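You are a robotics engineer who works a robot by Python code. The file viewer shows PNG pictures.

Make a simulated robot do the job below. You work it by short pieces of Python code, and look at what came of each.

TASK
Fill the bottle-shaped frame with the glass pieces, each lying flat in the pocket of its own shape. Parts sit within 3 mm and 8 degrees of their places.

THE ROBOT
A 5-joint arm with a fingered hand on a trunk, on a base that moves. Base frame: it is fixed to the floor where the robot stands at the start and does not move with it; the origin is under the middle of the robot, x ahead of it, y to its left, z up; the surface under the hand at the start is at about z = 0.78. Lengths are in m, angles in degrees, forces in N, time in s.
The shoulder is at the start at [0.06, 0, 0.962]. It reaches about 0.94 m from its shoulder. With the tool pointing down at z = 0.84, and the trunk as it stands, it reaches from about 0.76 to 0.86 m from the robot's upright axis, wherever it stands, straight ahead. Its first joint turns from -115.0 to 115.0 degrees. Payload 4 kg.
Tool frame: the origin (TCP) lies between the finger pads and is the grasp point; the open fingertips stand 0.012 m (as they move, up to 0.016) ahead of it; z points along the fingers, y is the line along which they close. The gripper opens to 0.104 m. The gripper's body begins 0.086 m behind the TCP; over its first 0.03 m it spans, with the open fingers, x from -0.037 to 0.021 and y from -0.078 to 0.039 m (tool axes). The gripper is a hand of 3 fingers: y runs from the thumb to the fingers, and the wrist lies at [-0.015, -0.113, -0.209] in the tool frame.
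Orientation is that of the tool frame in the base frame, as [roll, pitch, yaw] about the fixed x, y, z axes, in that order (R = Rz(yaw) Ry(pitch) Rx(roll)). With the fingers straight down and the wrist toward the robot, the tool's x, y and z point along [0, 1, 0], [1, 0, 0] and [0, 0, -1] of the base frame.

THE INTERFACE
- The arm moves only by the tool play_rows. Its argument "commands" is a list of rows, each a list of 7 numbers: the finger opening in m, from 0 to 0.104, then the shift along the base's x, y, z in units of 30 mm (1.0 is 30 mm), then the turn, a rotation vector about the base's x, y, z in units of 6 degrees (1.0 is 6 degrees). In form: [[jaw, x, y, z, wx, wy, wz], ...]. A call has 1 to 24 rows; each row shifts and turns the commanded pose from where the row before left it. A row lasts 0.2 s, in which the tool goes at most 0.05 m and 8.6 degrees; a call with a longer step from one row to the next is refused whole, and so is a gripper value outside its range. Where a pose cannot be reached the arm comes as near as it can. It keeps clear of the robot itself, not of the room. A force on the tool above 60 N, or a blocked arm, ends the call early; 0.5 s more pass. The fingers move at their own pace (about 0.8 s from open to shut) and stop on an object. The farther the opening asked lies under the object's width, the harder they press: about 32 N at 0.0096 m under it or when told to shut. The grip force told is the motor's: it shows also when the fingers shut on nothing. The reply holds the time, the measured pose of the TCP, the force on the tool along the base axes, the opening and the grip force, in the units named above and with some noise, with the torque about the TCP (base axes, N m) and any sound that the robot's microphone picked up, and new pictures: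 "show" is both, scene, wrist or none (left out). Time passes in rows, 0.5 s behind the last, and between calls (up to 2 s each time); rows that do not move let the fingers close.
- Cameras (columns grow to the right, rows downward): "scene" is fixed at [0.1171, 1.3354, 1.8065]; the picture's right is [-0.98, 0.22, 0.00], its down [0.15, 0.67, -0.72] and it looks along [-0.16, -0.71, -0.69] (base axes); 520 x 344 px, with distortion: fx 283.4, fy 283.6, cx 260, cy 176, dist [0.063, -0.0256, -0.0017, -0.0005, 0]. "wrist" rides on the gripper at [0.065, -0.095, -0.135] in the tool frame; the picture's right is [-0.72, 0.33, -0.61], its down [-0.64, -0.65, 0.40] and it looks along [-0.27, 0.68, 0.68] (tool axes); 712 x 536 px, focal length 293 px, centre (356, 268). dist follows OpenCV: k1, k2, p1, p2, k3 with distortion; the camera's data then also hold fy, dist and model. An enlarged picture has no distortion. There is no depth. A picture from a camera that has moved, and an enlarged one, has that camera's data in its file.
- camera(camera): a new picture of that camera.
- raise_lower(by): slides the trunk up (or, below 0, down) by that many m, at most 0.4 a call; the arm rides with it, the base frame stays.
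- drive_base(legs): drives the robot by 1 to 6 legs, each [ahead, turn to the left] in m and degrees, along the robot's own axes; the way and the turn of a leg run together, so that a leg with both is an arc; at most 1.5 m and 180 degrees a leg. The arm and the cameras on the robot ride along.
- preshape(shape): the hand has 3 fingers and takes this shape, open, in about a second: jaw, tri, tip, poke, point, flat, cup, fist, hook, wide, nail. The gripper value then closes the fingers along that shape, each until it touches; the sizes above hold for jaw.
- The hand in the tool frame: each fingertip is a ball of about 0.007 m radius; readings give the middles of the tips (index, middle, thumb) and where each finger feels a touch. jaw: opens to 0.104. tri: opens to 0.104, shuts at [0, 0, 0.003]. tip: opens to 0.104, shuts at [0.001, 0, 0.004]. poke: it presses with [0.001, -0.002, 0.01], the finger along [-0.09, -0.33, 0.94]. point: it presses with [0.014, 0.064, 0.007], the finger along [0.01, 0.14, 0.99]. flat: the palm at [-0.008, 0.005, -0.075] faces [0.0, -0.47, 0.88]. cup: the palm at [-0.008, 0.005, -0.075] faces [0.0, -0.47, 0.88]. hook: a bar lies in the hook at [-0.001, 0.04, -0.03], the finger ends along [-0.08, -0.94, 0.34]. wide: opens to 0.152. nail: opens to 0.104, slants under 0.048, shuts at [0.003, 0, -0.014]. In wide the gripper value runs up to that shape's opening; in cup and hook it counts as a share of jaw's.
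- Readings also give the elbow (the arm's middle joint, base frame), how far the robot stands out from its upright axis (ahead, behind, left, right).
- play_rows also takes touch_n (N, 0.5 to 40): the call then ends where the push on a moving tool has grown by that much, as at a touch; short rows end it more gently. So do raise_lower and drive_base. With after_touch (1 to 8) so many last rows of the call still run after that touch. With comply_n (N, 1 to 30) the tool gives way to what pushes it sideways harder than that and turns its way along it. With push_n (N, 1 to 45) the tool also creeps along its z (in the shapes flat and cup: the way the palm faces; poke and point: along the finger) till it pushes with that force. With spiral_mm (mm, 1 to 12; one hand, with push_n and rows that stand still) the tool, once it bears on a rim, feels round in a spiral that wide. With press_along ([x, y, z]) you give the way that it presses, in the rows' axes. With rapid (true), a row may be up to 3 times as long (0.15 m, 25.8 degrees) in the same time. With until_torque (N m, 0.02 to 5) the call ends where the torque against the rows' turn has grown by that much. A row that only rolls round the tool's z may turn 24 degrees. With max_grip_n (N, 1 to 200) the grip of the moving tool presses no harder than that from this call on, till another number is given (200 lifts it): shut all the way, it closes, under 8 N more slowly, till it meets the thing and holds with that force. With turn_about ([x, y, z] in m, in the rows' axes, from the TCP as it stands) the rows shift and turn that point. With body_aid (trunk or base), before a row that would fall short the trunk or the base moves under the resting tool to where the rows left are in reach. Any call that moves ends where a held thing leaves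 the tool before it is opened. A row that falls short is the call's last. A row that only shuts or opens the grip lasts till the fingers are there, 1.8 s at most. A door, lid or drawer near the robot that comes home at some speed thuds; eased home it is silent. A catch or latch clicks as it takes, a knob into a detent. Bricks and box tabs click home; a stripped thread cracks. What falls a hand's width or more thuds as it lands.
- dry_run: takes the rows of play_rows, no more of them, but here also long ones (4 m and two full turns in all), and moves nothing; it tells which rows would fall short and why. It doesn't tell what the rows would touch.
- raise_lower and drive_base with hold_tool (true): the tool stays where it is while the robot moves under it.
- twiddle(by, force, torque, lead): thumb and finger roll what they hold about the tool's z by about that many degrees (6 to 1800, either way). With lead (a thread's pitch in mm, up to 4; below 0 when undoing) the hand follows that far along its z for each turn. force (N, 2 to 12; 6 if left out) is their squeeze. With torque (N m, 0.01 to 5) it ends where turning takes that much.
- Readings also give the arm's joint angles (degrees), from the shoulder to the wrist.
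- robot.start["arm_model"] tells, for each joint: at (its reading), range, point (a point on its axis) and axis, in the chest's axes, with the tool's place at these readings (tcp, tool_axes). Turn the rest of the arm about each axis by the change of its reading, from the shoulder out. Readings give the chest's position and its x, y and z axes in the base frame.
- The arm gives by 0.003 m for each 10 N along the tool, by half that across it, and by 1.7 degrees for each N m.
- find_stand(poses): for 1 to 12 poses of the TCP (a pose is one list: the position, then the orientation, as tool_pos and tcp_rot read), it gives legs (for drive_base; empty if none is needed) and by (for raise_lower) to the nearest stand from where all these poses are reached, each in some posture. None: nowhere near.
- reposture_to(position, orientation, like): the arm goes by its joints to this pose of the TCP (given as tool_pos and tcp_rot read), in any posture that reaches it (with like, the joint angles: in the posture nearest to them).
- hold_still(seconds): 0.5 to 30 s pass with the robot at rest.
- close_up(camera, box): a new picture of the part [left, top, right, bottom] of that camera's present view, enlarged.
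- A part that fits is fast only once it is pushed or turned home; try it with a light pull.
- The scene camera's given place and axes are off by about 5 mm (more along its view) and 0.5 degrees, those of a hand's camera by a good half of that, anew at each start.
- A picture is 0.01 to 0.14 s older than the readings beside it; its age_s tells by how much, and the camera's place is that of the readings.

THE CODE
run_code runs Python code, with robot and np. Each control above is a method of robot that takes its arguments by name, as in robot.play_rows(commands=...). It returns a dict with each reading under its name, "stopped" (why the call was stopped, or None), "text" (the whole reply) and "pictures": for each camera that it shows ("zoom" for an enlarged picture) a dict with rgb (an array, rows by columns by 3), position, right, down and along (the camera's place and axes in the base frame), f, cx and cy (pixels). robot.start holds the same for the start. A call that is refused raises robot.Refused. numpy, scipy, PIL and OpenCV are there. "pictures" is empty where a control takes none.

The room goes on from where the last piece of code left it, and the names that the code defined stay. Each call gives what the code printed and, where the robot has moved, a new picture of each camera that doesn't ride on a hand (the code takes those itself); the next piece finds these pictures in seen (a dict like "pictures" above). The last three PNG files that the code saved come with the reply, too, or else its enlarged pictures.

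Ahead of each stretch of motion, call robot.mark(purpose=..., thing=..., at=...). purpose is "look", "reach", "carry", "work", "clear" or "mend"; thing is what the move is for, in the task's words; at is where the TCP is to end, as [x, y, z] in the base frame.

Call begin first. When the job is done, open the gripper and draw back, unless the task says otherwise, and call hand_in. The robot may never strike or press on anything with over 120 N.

Request:
begin()

```text
The code runs in /workdir/runs/start0.
time_s: 0.0
tool_pos: [0.6826, 0.0151, 1.0187]
tcp_rot: [-180.0, 0.0, 90.0]
force: [0.2, -0.4, -0.1]
wrist_torque: [0.02, 0.0, -0.03]
width: 0.1038
grip_force: 0.1
shape: jaw
fingertips: [[0.006, 0.0585, 0.0032], [-0.011, 0.0595, 0.004], [-0.0005, -0.0592, 0.002]]
joint angles: [0.0, 20.8, 0.0, 81.3, 0.0, 41.0, 0.0]
elbow: [0.2137, -0.0009, 1.2648]
trunk travel left (down, up): [-0.475, 0.515]
robot x, y, heading: [0.0024, -0.0015, -0.2]
stands out: [0.759, 0.286, 0.326, 0.326]
chest position: [-0.0005, 0.0003, 0.9618]
chest axes: [[1.0, 0.0, 0.0], [0.0, 1.0, -0.0001], [0.0, 0.0001, 1.0]]
at 0 s; pictures: scene
```

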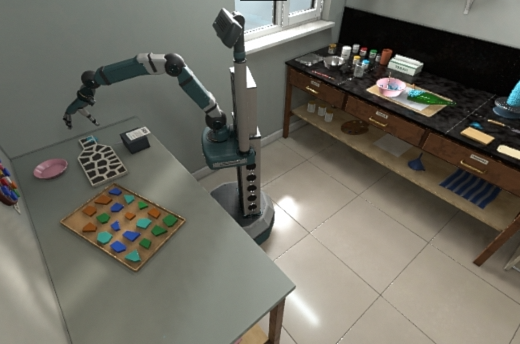

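```python
import numpy as np, cv2
from PIL import Image
print(robot.start.keys())
print(robot.start['arm_model'])
for k,v in robot.start['pictures'].items():
    print(k,{a:b for a,b in v.items() if a!='rgb'})
r=robot.camera(camera='wrist')
p=r['pictures']['wrist']
print({a:b for a,b in p.items() if a!='rgb'})
Image.fromarray(p['rgb']).save('w0.png')
w0=p
r=robot.close_up(camera='scene',box=[60,125,150,195])
z1=r['pictures']['zoom']; Image.fromarray(z1['rgb']).save('z1.png')
print({a:b for a,b in z1.items() if a!='rgb'}, z1['rgb'].shape)
r=robot.close_up(camera='scene',box=[55,175,195,280])
z2=r['pictures']['zoom']; Image.fromarray(z2['rgb']).save('z2.png')
print(r['text'])
```

```text
dict_keys(['stopped', 'text', 'time_s', 'tool_pos', 'tcp_rot', 'force', 'wrist_torque', 'width', 'grip_force', 'shape', 'fingertips', 'joint angles', 'elbow', 'trunk travel left (down, up)', 'robot x, y, heading', 'stands out', 'chest position', 'chest axes', 'pictures', 'arm_model'])
{'at': [0.01, 20.77, 0.0, 81.27, 0.0, 40.96, 0.0], 'range': [[-112.0, 112.0], [-18.0, 155.0], [0.0, 0.0], [2.0, 147.0], [0.0, 0.0], [-115.0, 115.0], [-172.0, 172.0]], 'point': [[0.06, -0.0001, -0.0999], [0.06, -0.0001, 0.0001], [0.0961, -0.0001, 0.0953], [0.2152, -0.0001, 0.3041], [0.334, -0.0001, 0.317], [0.5699, -0.0002, 0.2668], [0.612, -0.0002, 0.2109]], 'axis': [[0.0, 0.0001, -1.0], [0.0002, 1.0, 0.0001], [0.0, 0.0, 0.0], [0.0002, 1.0, 0.0001], [0.0, 0.0, 0.0], [0.0002, 1.0, 0.0001], [0.6019, 0.0, -0.7985]], 'slides': [False, False, False, False, False, False, False], 'tcp': [0.6834, 0.0149, 0.0575], 'tool_axes': [[0.0001, 1.0, 0.0001], [1.0, -0.0001, 0.0001], [0.0001, 0.0001, -1.0]]}
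scene {'position': array([0.1171, 1.3354, 1.8065]), 'right': array([-0.9765,  0.2157,  0.    ]), 'down': array([ 0.1489,  0.6739, -0.7237]), 'along': array([-0.1561, -0.7066, -0.6901]), 'f': 283.4, 'cx': 260.0, 'cy': 176.0, 'fy': 283.6, 'dist': array([ 0.063 , -0.0256, -0.0017, -0.0005,  0.    ]), 'model': 'radial', 'age_s': 0.031}
wrist {'position': array([0.5881, 0.0796, 1.1534]), 'right': array([ 0.3264, -0.7179,  0.6148]), 'down': array([-0.6514, -0.6422, -0.4041]), 'along': array([ 0.685 , -0.2686, -0.6773]), 'f': 293.1, 'cx': 356.0, 'cy': 268.0, 'age_s': 0.025}
{'position': array([0.5881, 0.0796, 1.1534]), 'right': array([ 0.3264, -0.7179,  0.6148]), 'down': array([-0.6514, -0.6422, -0.4041]), 'along': array([ 0.685 , -0.2686, -0.6773]), 'f': 293.1, 'cx': 356.0, 'cy': 268.0, 'age_s': 0.025}
{'position': array([0.1171, 1.3354, 1.8065]), 'right': array([-0.9765,  0.2157,  0.    ]), 'down': array([ 0.1489,  0.6739, -0.7237]), 'along': array([-0.1561, -0.7066, -0.6901]), 'f': 1420.8, 'cx': 1021.4, 'cy': 252.0, 'age_s': 0.031} (347, 520, 3)
3.34 times; it has an f, cx and cy of its own
at 0 s; pictures: w0.png, z1.png, z2.png
```

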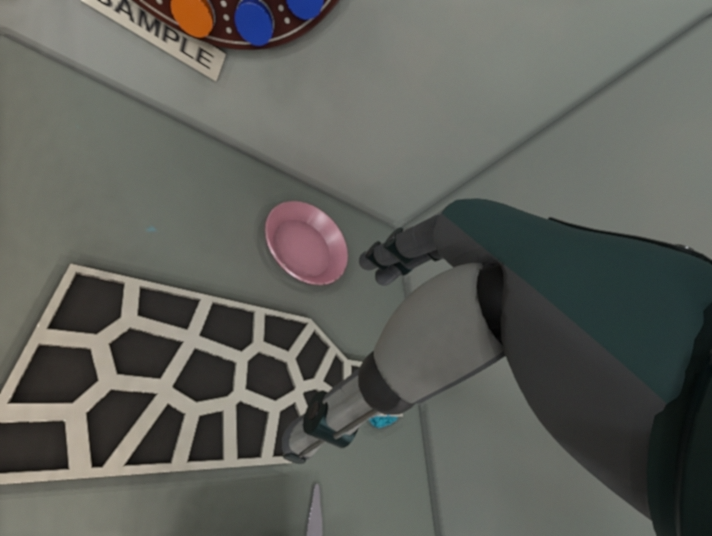

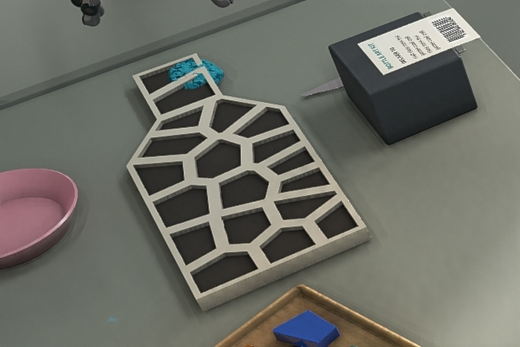

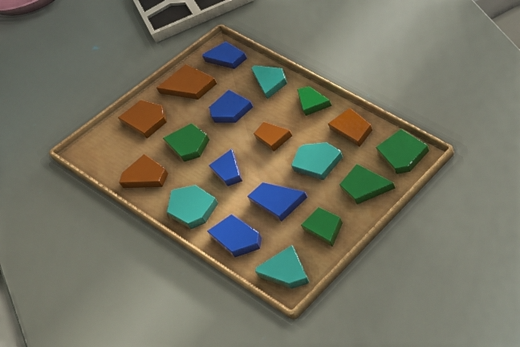

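```python
def zoom(cam,box,name=None,up=1):
    r=robot.close_up(camera=cam,box=box)
    z=r['pictures']['zoom']
    if name:
        im=Image.fromarray(z['rgb'])
        if up!=1: im=im.resize((int(im.width*up),int(im.height*up)),Image.LANCZOS)
        im.save(name)
    return z
za=zoom('scene',[70,128,135,171],'za.png',2)
zb=zoom('scene',[70,150,135,193],'zb.png',2)
zc=zoom('wrist',[280,320,440,480],'zc.png',1.5)
print(za['rgb'].shape,za['f'],zc['rgb'].shape,zc['f'])
```

```text
(347, 520, 3) 2312.1 (536, 712, 3) 981.7
at 0 s; pictures: za.png, zb.png, zc.png
```

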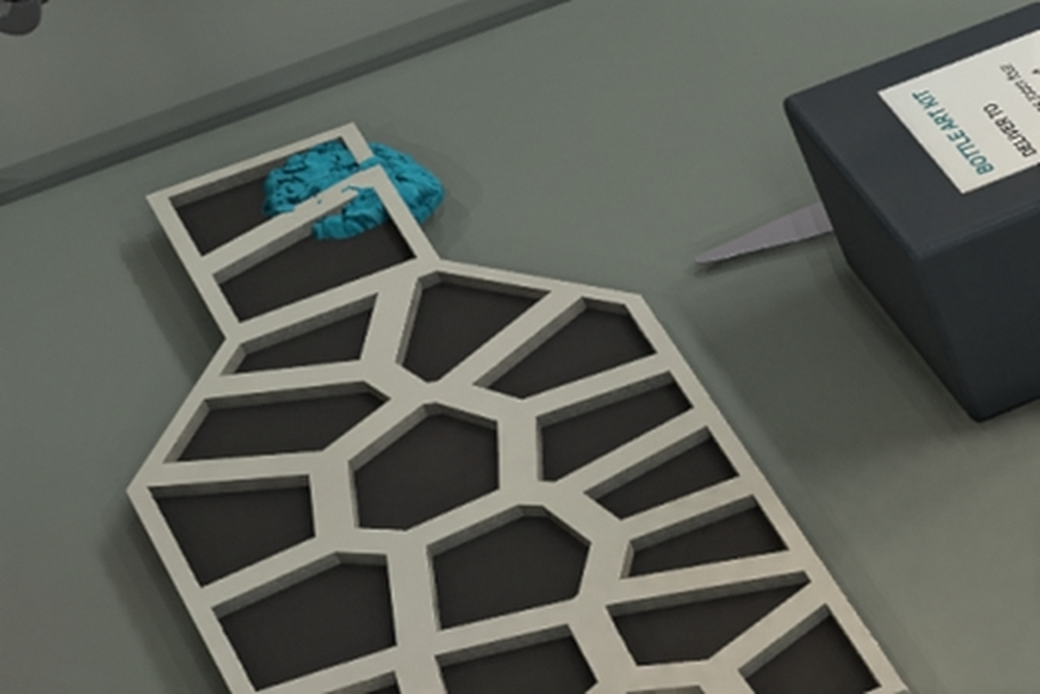

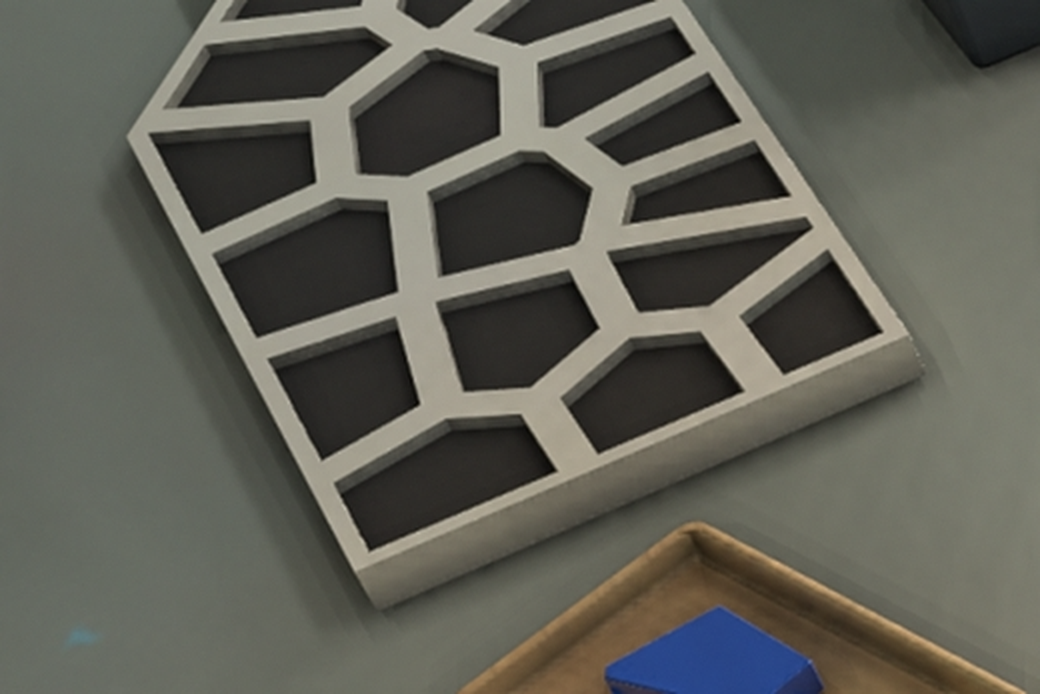

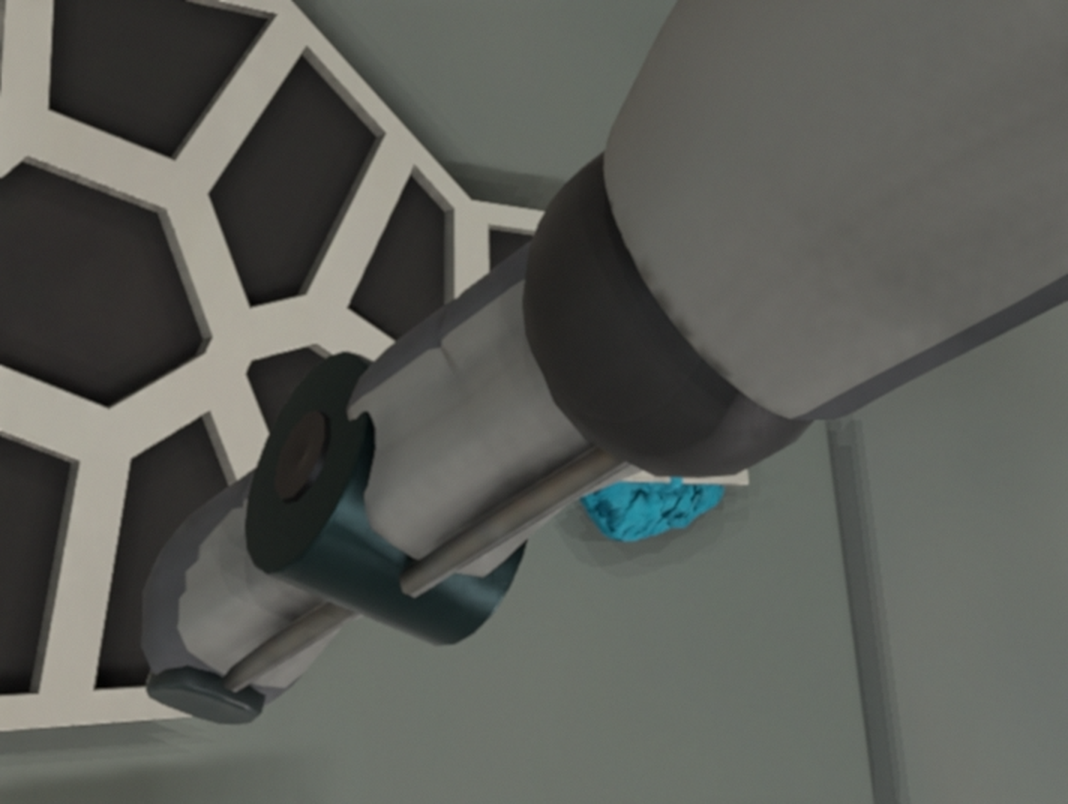

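```python
def proj(p,P):
    P=np.asarray(P,float)
    d=P-p['position']
    x=d@p['right']; y=d@p['down']; z=d@p['along']
    u=x/z; v=y/z
    if 'dist' in p and p.get('dist') is not None:
        k1,k2,p1,p2,k3=p['dist']; r2=u*u+v*v
        g=1+k1*r2+k2*r2**2+k3*r2**3
        u,v=u*g+2*p1*u*v+p2*(r2+2*u*u), v*g+p1*(r2+2*v*v)+2*p2*u*v
    return np.stack([p['cx']+p['f']*u, p['cy']+p.get('fy',p['f'])*v],-1)
def ray(p,uv):
    uv=np.asarray(uv,float)
    u=(uv[...,0]-p['cx'])/p['f']; v=(uv[...,1]-p['cy'])/p.get('fy',p['f'])
    return u[...,None]*p['right']+v[...,None]*p['down']+p['along']
def back(p,uv,z):
    d=ray(p,uv); t=(z-p['position'][2])/d[...,2]
    return p['position']+t[...,None]*d
def topview(pics,x0,x1,y0,y1,z,res=0.0005):
    # picture: up = +x, left = +y
    xs=np.arange(x1,x0,-res); ys=np.arange(y1,y0,-res)
    X,Y=np.meshgrid(xs,ys,indexing='ij')
    P=np.stack([X,Y,np.full_like(X,z)],-1)
    acc=np.zeros(X.shape+(3,)); W=np.zeros(X.shape)
    for p in pics:
        uv=proj(p,P).astype(np.float32)
        h,w=p['rgb'].shape[:2]
        im=cv2.remap(p['rgb'],uv[...,0]-0.5,uv[...,1]-0.5,cv2.INTER_CUBIC,borderMode=cv2.BORDER_REPLICATE).astype(float)
        m=np.clip(np.minimum(np.minimum(uv[...,0],w-uv[...,0]),np.minimum(uv[...,1],h-uv[...,1]))-2,0,30)
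        m=m*(((P-p['position'])@p['along'])>0)
        acc+=im*m[...,None]; W+=m
    return (acc/np.maximum(W,1e-6)[...,None]).clip(0,255).astype(np.uint8)
tiles0=[]
for l in (50,85,120):
    for t in (120,150,180,210,235):
        tiles0.append(zoom('scene',[l,t,l+78,t+52]))
print([round(t['f']) for t in tiles0])
tv=topview(tiles0,0.35,1.0,-0.25,0.75,0.795,0.0008)
Image.fromarray(tv).save('tv.png'); print(tv.shape)
s=robot.start['pictures']['scene']
print(back(s,np.array([[295,286],[137,117],[232,344],[10,160],[68,344]]),0.78))
```

```text
[1914, 1914, 1917, 1911, 1908, 1905, 1905, 1908, 1905, 1905, 1899, 1897, 1899, 1897, 1899]
(813, 1250, 3)
[[-0.11440582  0.89280965  0.78      ]
 [ 0.56750562 -0.45377727  0.78      ]
 [ 0.14332602  1.03381606  0.78      ]
 [ 1.21892497 -0.14267897  0.78      ]
 [ 0.66179124  0.91929179  0.78      ]]
at 0 s; pictures: tv.png
```

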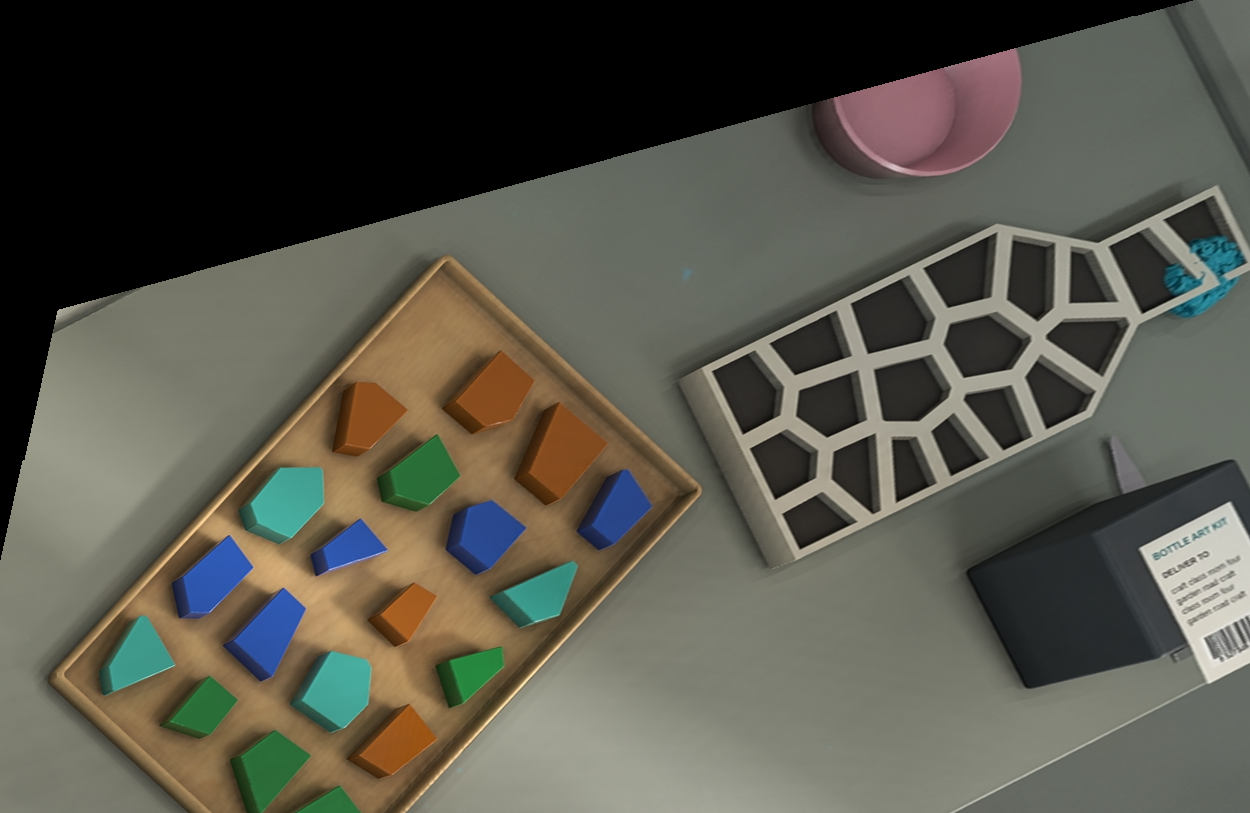

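```python
tiles=[]
for rep in range(2):
  for l in (52,86,120):
    for t in (120,150,180,205,228):
        tiles.append(zoom('scene',[l+rep,t+rep,l+rep+78,t+rep+52]))
tiles+=tiles0
TR=(0.24,0.82,0.17,0.73); FR=(0.52,0.88,-0.30,0.23)
tvT=topview(tiles,*TR,0.797,0.0005); Image.fromarray(tvT).save('tvT.png')
tvF=topview(tiles,*FR,0.80,0.0005); Image.fromarray(tvF).save('tvF.png')
tvW=topview([w0],*FR,0.80,0.0005); Image.fromarray(tvW).save('tvW.png')
```

```text
at 0 s; pictures: tvT.png, tvF.png, tvW.png
```

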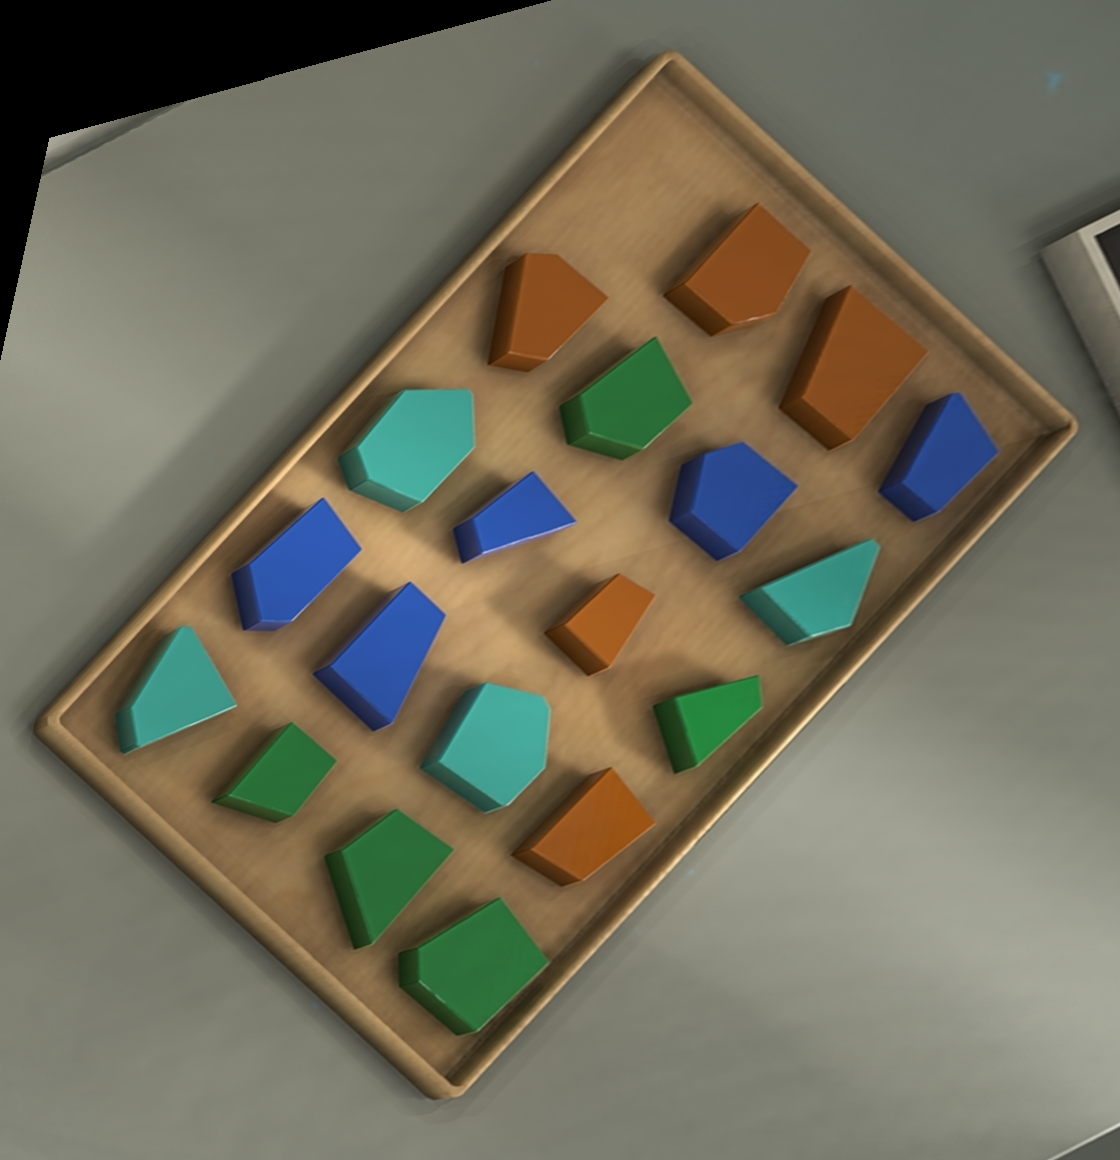

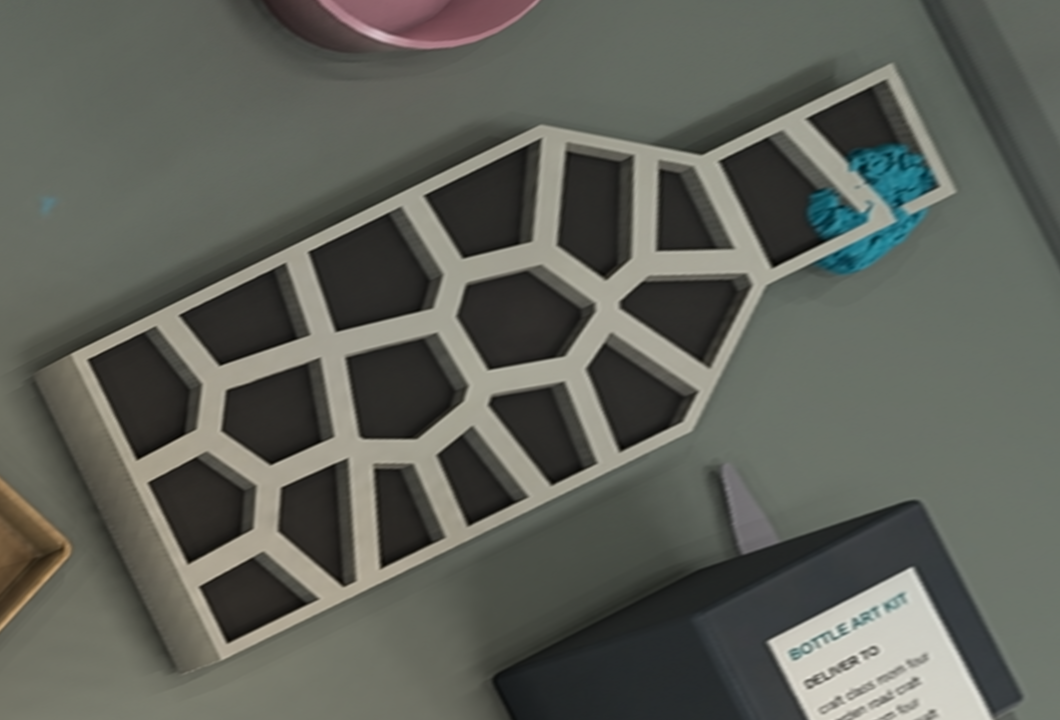

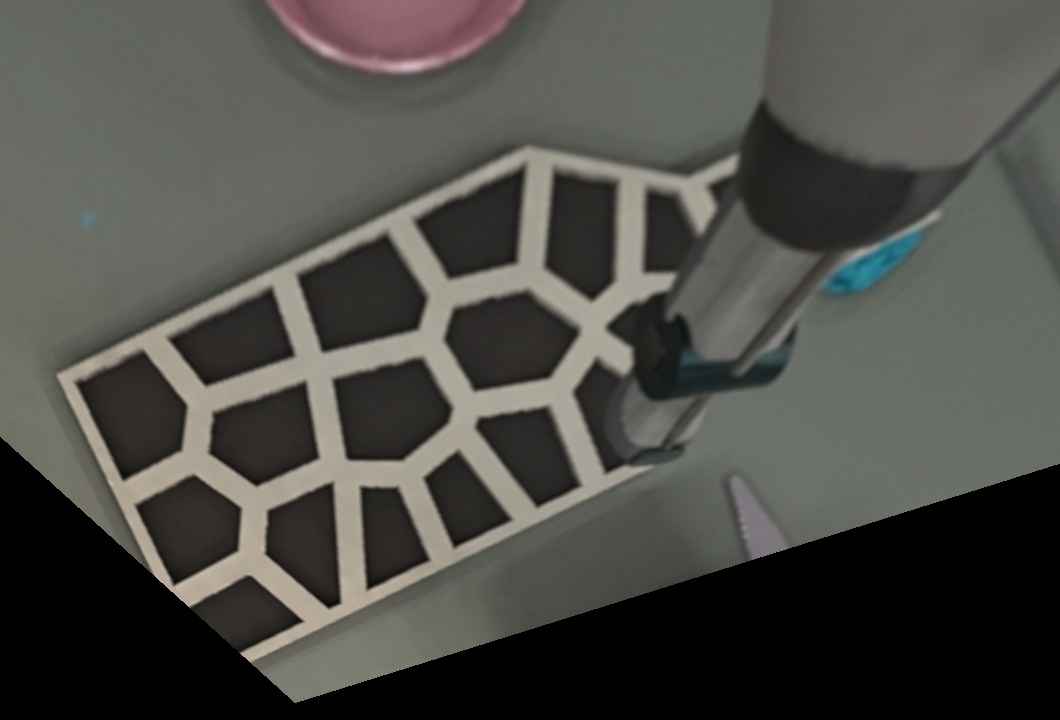

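```python
from scipy.ndimage import map_coordinates, gaussian_filter
def px2w(px,box,res=0.0005):
    px=np.asarray(px,float); return np.stack([box[1]-px[...,1]*res, box[3]-px[...,0]*res],-1)
def w2px(w,box,res=0.0005):
    w=np.asarray(w,float); return np.stack([(box[3]-w[...,1])/res,(box[1]-w[...,0])/res],-1)
def area(p): return 0.5*np.sum(p[:,0]*np.roll(p[:,1],-1)-np.roll(p[:,0],-1)*p[:,1])
def cent(p):
    q=np.roll(p,-1,0); c=p[:,0]*q[:,1]-q[:,0]*p[:,1]
    return ((p+q)*c[:,None]).sum(0)/(3*c.sum())
def refine(img,poly,R=2.5,it=3,skip=()):
    im=img.astype(float); poly=np.array(poly,float)
    for _ in range(it):
        lines=[]
        for i in range(len(poly)):
            a,b=poly[i],poly[(i+1)%len(poly)]; L=np.linalg.norm(b-a); t=(b-a)/L; n=np.array([t[1],-t[0]])
            if L<14 or i in skip: lines.append((a,t)); continue
            ss=np.linspace(4,L-4,max(4,int(L/2))); oo=np.arange(-R,R+.01,0.25)
            pts=a+ss[:,None,None]*t+oo[None,:,None]*n
            g=0
            for c in range(3):
                f=lambda q: map_coordinates(im[...,c],[q[...,1],q[...,0]],order=1)
                g=g+(f(pts+0.8*n)-f(pts-0.8*n))**2
            w=(g/g.max(1,keepdims=True))**4
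            o=(w*oo).sum(1)/w.sum(1)
            wt=np.ones_like(o)
            for k in range(5):
                co=np.polyfit(ss,o,1,w=wt); e=o-np.polyval(co,ss); wt=1/np.sqrt(1+(e/0.4)**2)
            a2=a+co[1]*n; t2=t+co[0]*n; lines.append((a2,t2/np.linalg.norm(t2)))
        new=[]
        for i in range(len(poly)):
            (a,t),(b,u)=lines[i-1],lines[i]
            s_=np.linalg.solve(np.array([t,-u]).T,b-a); new.append(a+s_[0]*t)
        poly=np.array(new)
    return poly
pk0={1:[(88,358),(157,326),(202,381),(197,430),(137,461)],
2:[(148,484),(208,451),(255,487),(251,531),(189,563)],
3:[(200,586),(263,552),(319,599),(228,642)],
4:[(179,316),(287,263),(310,336),(220,366)],
5:[(226,389),(320,357),(333,436),(270,464),(222,430)],
6:[(280,489),(349,458),(355,581),(343,586),(276,531)],
7:[(309,251),(401,207),(443,274),(433,308),(335,331)],
8:[(345,356),(438,333),(468,388),(465,401),(416,438),(359,436)],
9:[(374,463),(413,464),(445,537),(380,568)],
10:[(437,456),(474,426),(528,496),(469,526)],
11:[(424,196),(541,139),(532,241),(463,258)],
12:[(467,284),(540,265),(596,306),(566,355),(487,370),(457,316)],
13:[(488,398),(565,381),(597,463),(552,485),(490,404)],
14:[(587,368),(610,333),(697,393),(684,420),(620,451)],
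15:[(567,144),(635,155),(631,251),(606,278),(557,243)],
16:[(660,160),(692,166),(732,249),(656,250)],
17:[(619,305),(647,276),(748,274),(751,287),(709,367)],
18:[(719,162),(783,130),(870,218),(771,267)],
19:[(806,119),(886,80),(940,187),(896,209)]}
pk={k:refine(tvF,v,skip=((1,2) if k==18 else (2,3) if k==19 else ())) for k,v in pk0.items()}
def draw(img,polys,S=2,col=(255,0,0),lab=True):
    im=cv2.resize(img,None,fx=S,fy=S,interpolation=cv2.INTER_CUBIC) if S!=1 else img.copy()
    for k,p in polys.items():
        q=((np.array(p)+0.5)*S-0.5)
        cv2.polylines(im,[np.round(q*16).astype(np.int32)],True,col,1,cv2.LINE_AA,4)
        if lab:
            c=q.mean(0); cv2.putText(im,str(k),(int(c[0])-8,int(c[1])+5),cv2.FONT_HERSHEY_SIMPLEX,0.6,(255,255,0),2)
    return im
im=draw(tvF,pk,2)
Image.fromarray(im[100:1360,60:1960]).save('a.png')
g=(255*(tvT/255.)**0.7).astype(np.uint8)
Image.fromarray(cv2.resize(g[180:700,420:1040],None,fx=2,fy=2,interpolation=cv2.INTER_CUBIC)).save('b.png')
Image.fromarray(cv2.resize(g[370:1060,90:790],None,fx=2,fy=2,interpolation=cv2.INTER_CUBIC)).save('c.png')
```

```text
at 0 s; pictures: a.png, b.png, c.png
```

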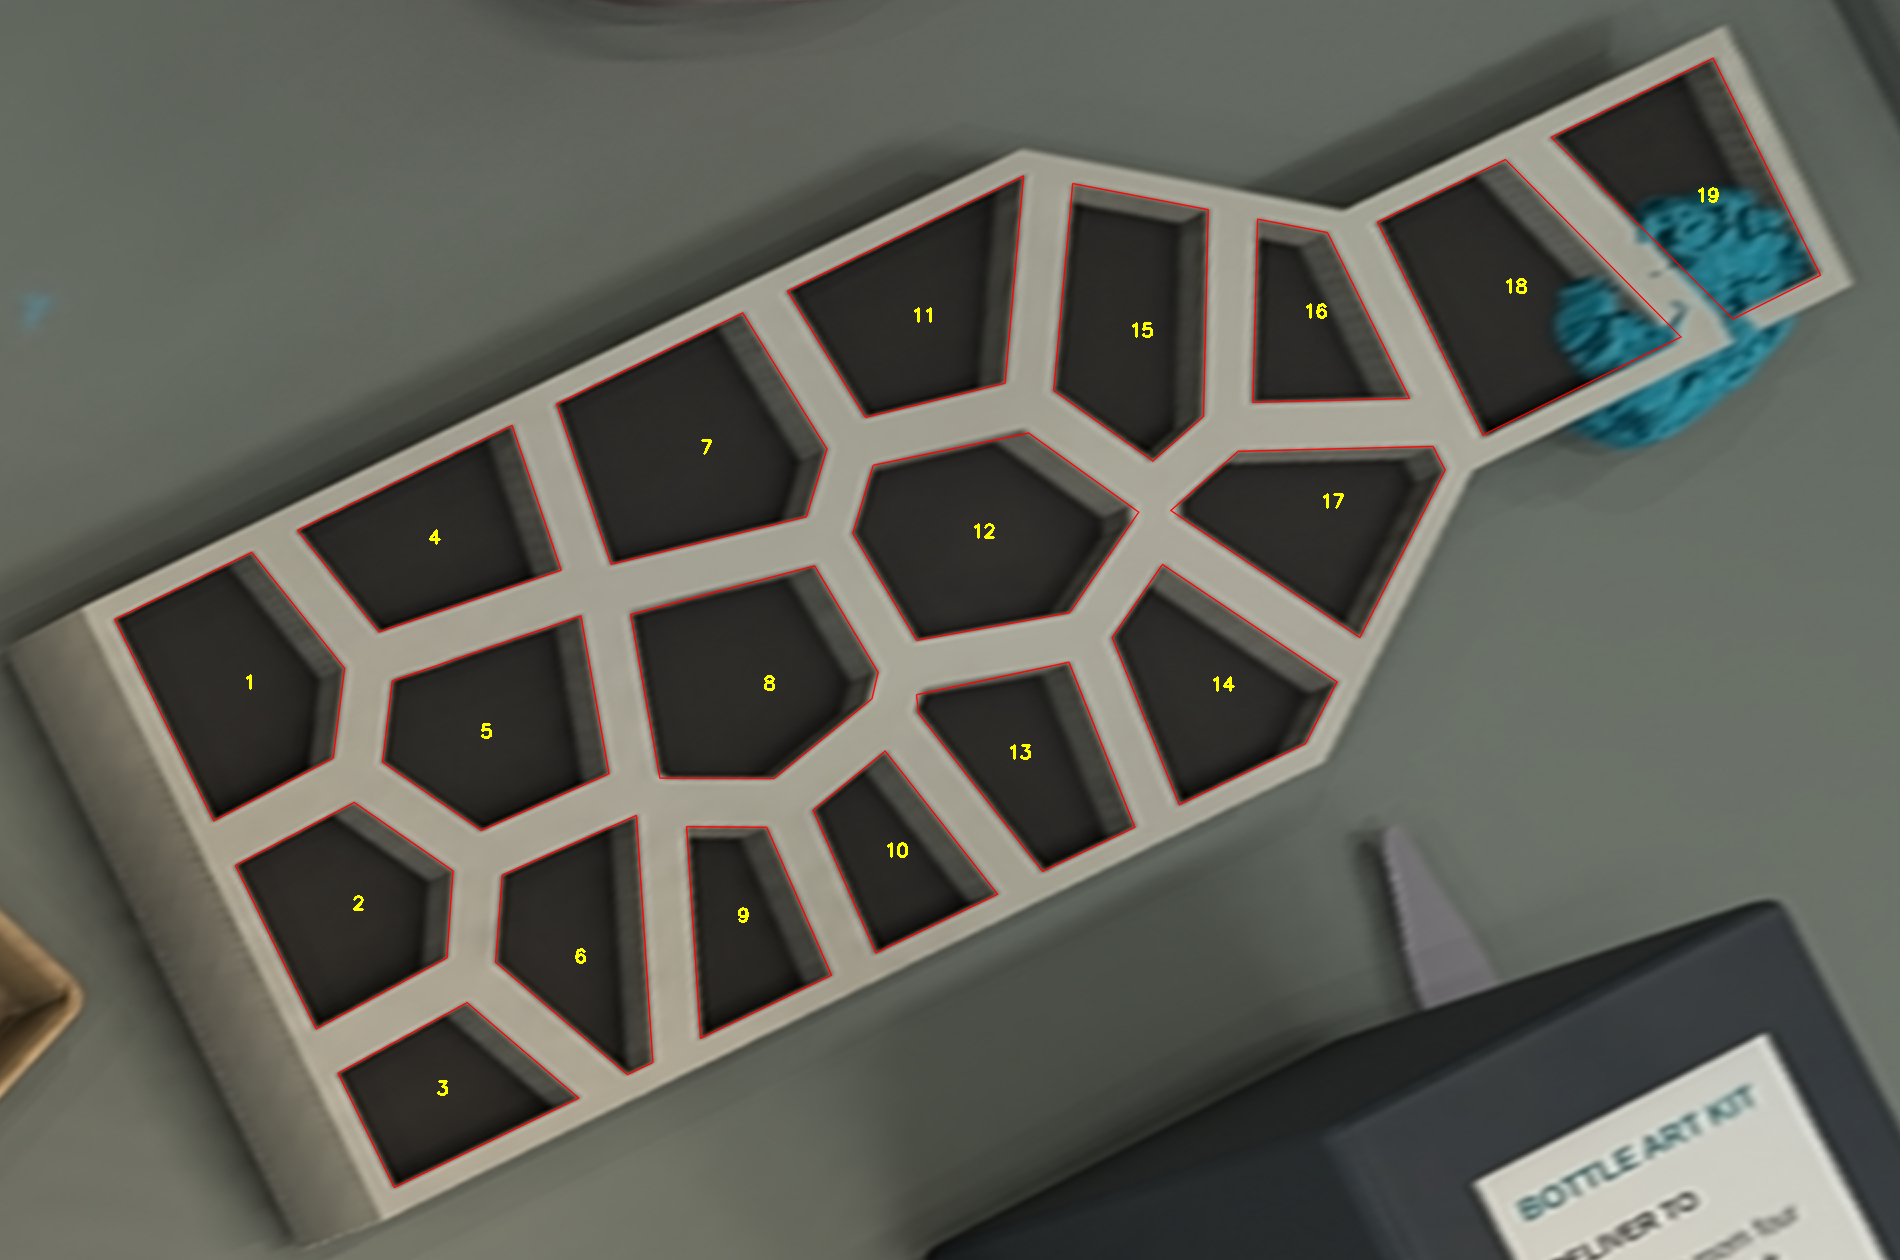

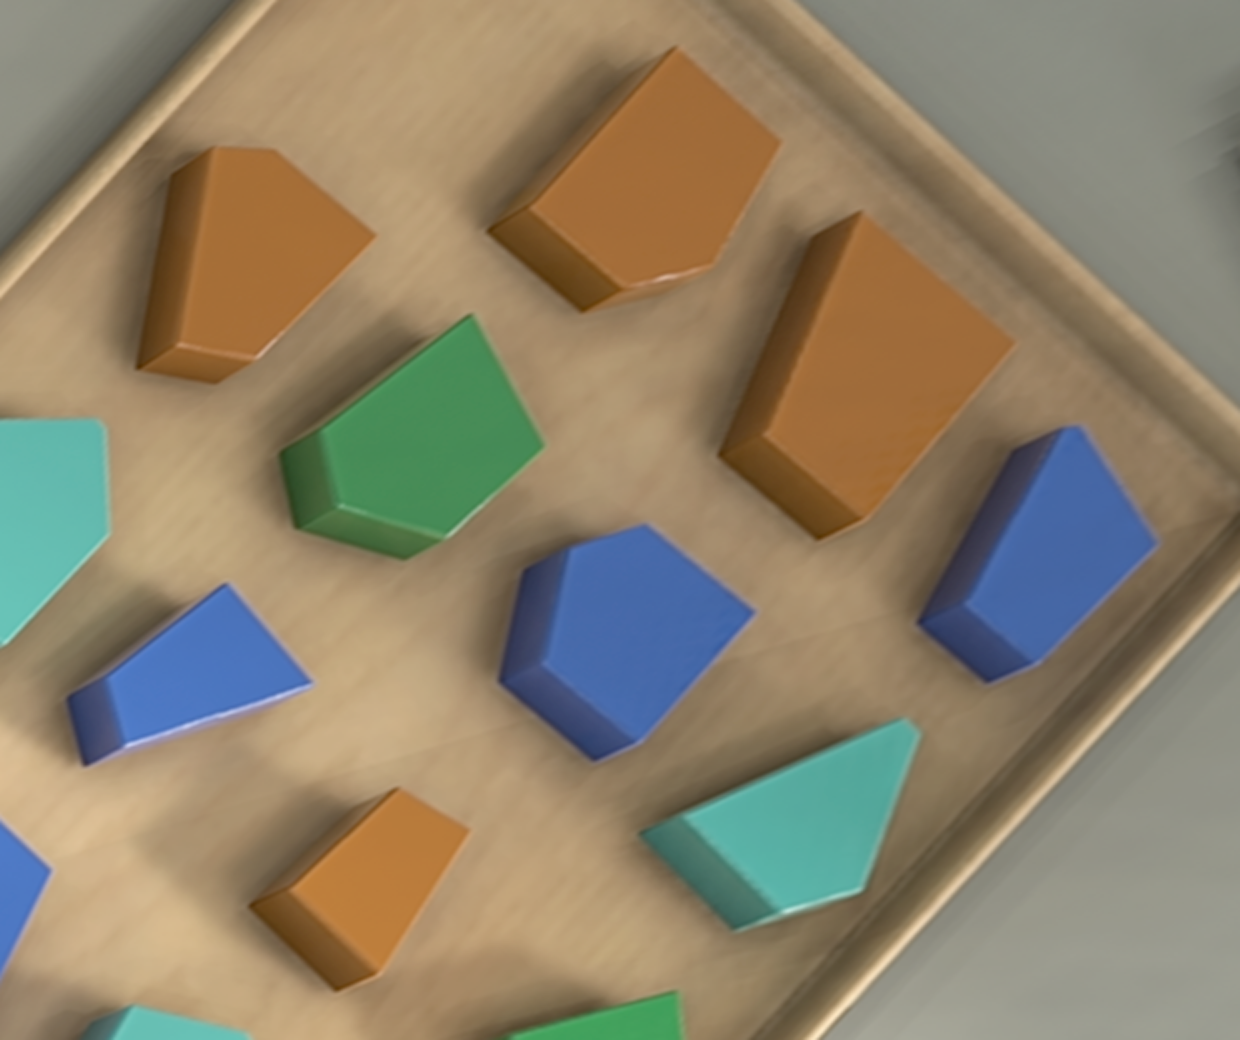

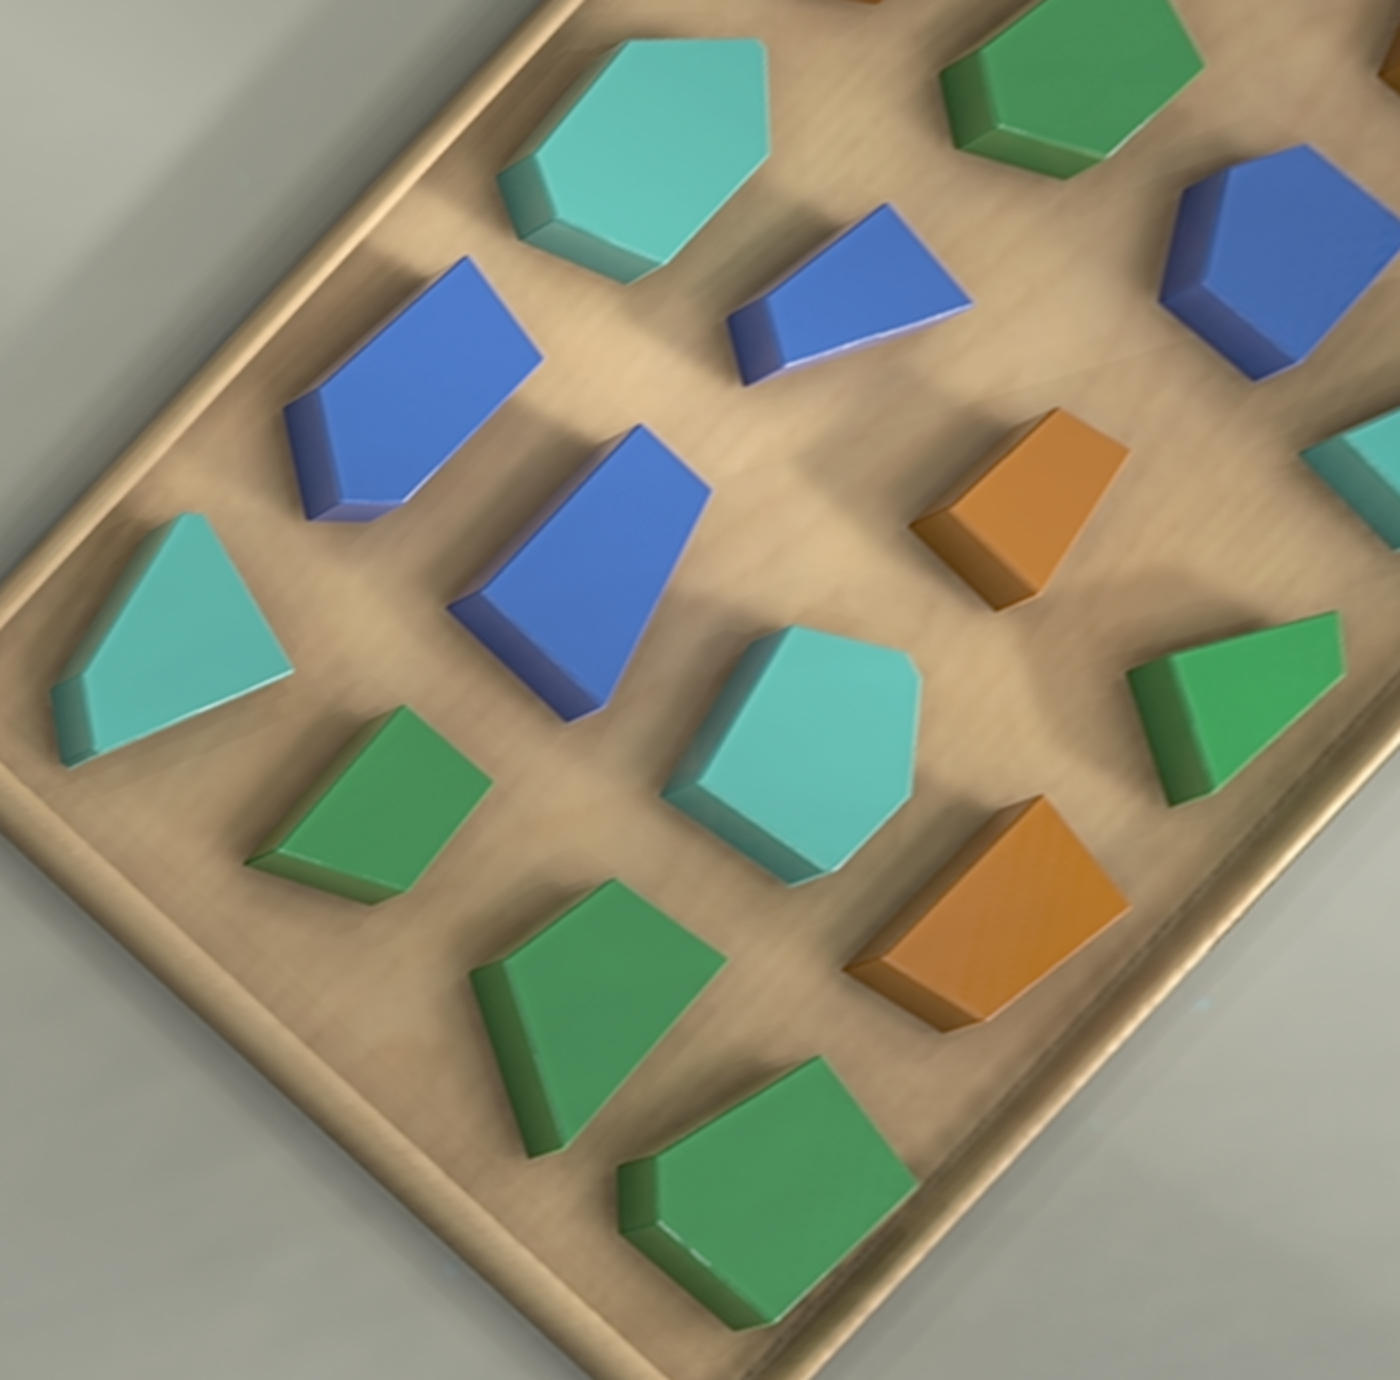

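```python
pb={'A':[(676,47),(781,143),(711,267),(628,289),(531,207)],
'B':[(861,212),(1016,343),(864,519),(765,433)],
'C':[(1066,427),(1081,428),(1158,543),(1035,664),(966,603)],
'D':[(214,147),(274,149),(376,236),(255,359),(180,345)],
'E':[(472,313),(544,446),(445,539),(338,507),(322,428)],
'F':[(567,547),(646,524),(756,611),(640,742),(545,664)],
'G':[(685,812),(906,717),(920,734),(864,889),(780,912)],
'H':[(227,583),(314,684),(125,746),(105,677)],
'I':[(398,788),(470,830),(378,974),(292,888)]}
pc={'J':[(627,41),(764,40),(769,152),(663,264),(555,221),(534,153)],
'K':[(467,255),(544,357),(404,502),(341,501),(320,385)],
'L':[(640,424),(712,489),(603,706),(483,590)],
'M':[(186,513),(204,515),(294,671),(98,752),(82,671)],
'N':[(404,705),(494,781),(407,890),(278,847)],
'O':[(793,627),(907,652),(921,678),(911,797),(833,871),(701,779)],
'P':[(1172,656),(1338,610),(1346,671),(1216,791)],
'Q':[(1042,795),(1131,907),(986,1020),(884,957)],
'R':[(614,879),(727,959),(565,1148),(505,961)],
'S':[(820,1055),(918,1183),(774,1321),(659,1223),(657,1156)]}
pp0={k:np.array(v)/2+[420-.25,180-.25] for k,v in pb.items()}
pp0.update({k:np.array(v)/2+[90-.25,370-.25] for k,v in pc.items()})
pp={k:refine(tvT,v,R=2.0) for k,v in pp0.items()}
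Image.fromarray(draw(g,pp,2)[340:2140,180:2060]).save('a.png')
def ccw(p): return p if area(p)>0 else p[::-1].copy()
PW={k:ccw(px2w(v,TR)) for k,v in pp.items()}
KW={k:ccw(px2w(v,FR)) for k,v in pk.items()}
def R2(t): c,s=np.cos(t),np.sin(t); return np.array([[c,-s],[s,c]])
def edges(p):
    t=np.roll(p,-1,0)-p; L=np.linalg.norm(t,axis=1); t=t/L[:,None]
    n=np.stack([t[:,1],-t[:,0]],-1); return t,n,(n*p).sum(1),L
def sd(p,q):
    t,n,d,L=edges(p); return (q@n.T-d).max(-1)
def samp(p,step=0.001):
    o=[]
    for a,b in zip(p,np.roll(p,-1,0)):
        m=max(2,int(np.linalg.norm(b-a)/step)); o.append(a+(b-a)*((np.arange(m)+.5)/m)[:,None])
    return np.vstack(o)
from scipy.optimize import least_squares, linear_sum_assignment
def match(pc_,pk_):
    c=cent(pc_); k=cent(pk_); q=samp(pc_)-c
    th=np.radians(np.arange(-180,180,3.)); e=[np.std(sd(pk_,q@R2(t).T+k)) for t in th]
    t0=th[np.argmin(e)]
    r=least_squares(lambda x:(sd(pk_,q@R2(x[0]).T+k+x[1:3])+x[3])*1000,[t0,0,0,0.002])
    return np.sqrt(np.mean(r.fun**2)),r.x
names=sorted(PW); ids=sorted(KW)
M={(a,b):match(PW[a],KW[b]) for a in names for b in ids}
C=np.array([[M[a,b][0]+abs(M[a,b][1][3]-0.0015)*300 for b in ids] for a in names])
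ri,ci=linear_sum_assignment(C)
AS={}
for i,j in zip(ri,ci):
    a,b=names[i],ids[j]; e,x=M[a,b]; AS[a]=b
    print(a,b,'rms %.2f'%e,'2nd %.2f'%np.sort(C[i])[1],'rot %.1f'%np.degrees(x[0]),'gap %.2f'%(x[3]*1000),cent(PW[a]).round(3),cent(KW[b]).round(3))
```

```text
A 1 rms 0.50 2nd 2.06 rot 68.2 gap 1.26 [0.686 0.355] [0.685 0.156]
B 18 rms 0.64 2nd 2.95 rot -112.7 gap 1.15 [0.637 0.3  ] [ 0.781 -0.164]
C 13 rms 0.29 2nd 1.82 rot 67.7 gap 0.81 [0.592 0.255] [ 0.665 -0.043]
D 14 rms 0.31 2nd 1.48 rot -114.2 gap 1.23 [0.667 0.455] [ 0.684 -0.088]
E 5 rms 0.39 2nd 1.56 rot -19.4 gap 1.03 [0.621 0.412] [0.674 0.09 ]
F 2 rms 0.37 2nd 2.24 rot -112.5 gap 1.01 [0.574 0.361] [0.628 0.128]
G 6 rms 0.14 2nd 2.20 rot -110.1 gap 0.73 [0.525 0.317] [0.62  0.069]
H 9 rms 0.14 2nd 2.03 rot -104.7 gap 1.42 [0.563 0.47 ] [0.624 0.029]
I 10 rms 0.29 2nd 1.38 rot 70.2 gap 1.26 [0.511 0.425] [ 0.641 -0.009]
J 12 rms 0.30 2nd 2.37 rot -36.5 gap 0.94 [0.6  0.52] [ 0.722 -0.031]
K 15 rms 0.09 2nd 2.43 rot 42.3 gap 1.12 [0.538 0.579] [ 0.776 -0.068]
L 19 rms 0.28 2nd 2.52 rot -110.1 gap 0.84 [0.494 0.534] [ 0.808 -0.209]
M 17 rms 0.05 2nd 2.16 rot -57.2 gap 1.02 [0.474 0.64 ] [ 0.725 -0.115]
N 3 rms 0.19 2nd 2.25 rot 156.6 gap 1.19 [0.434 0.587] [0.582 0.103]
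O 8 rms 0.13 2nd 2.10 rot -45.1 gap 0.74 [0.449 0.479] [0.686 0.028]
P 16 rms 0.16 2nd 1.71 rot 73.1 gap 1.17 [0.463 0.371] [ 0.774 -0.113]
Q 4 rms 0.29 2nd 2.09 rot -19.8 gap 1.14 [0.406 0.432] [0.721 0.105]
R 11 rms 0.24 2nd 2.67 rot 157.0 gap 1.11 [0.386 0.534] [ 0.778 -0.015]
S 7 rms 0.18 2nd 2.66 rot 162.2 gap 0.96 [0.338 0.49 ] [0.744 0.042]
at 0 s; pictures: a.png
```

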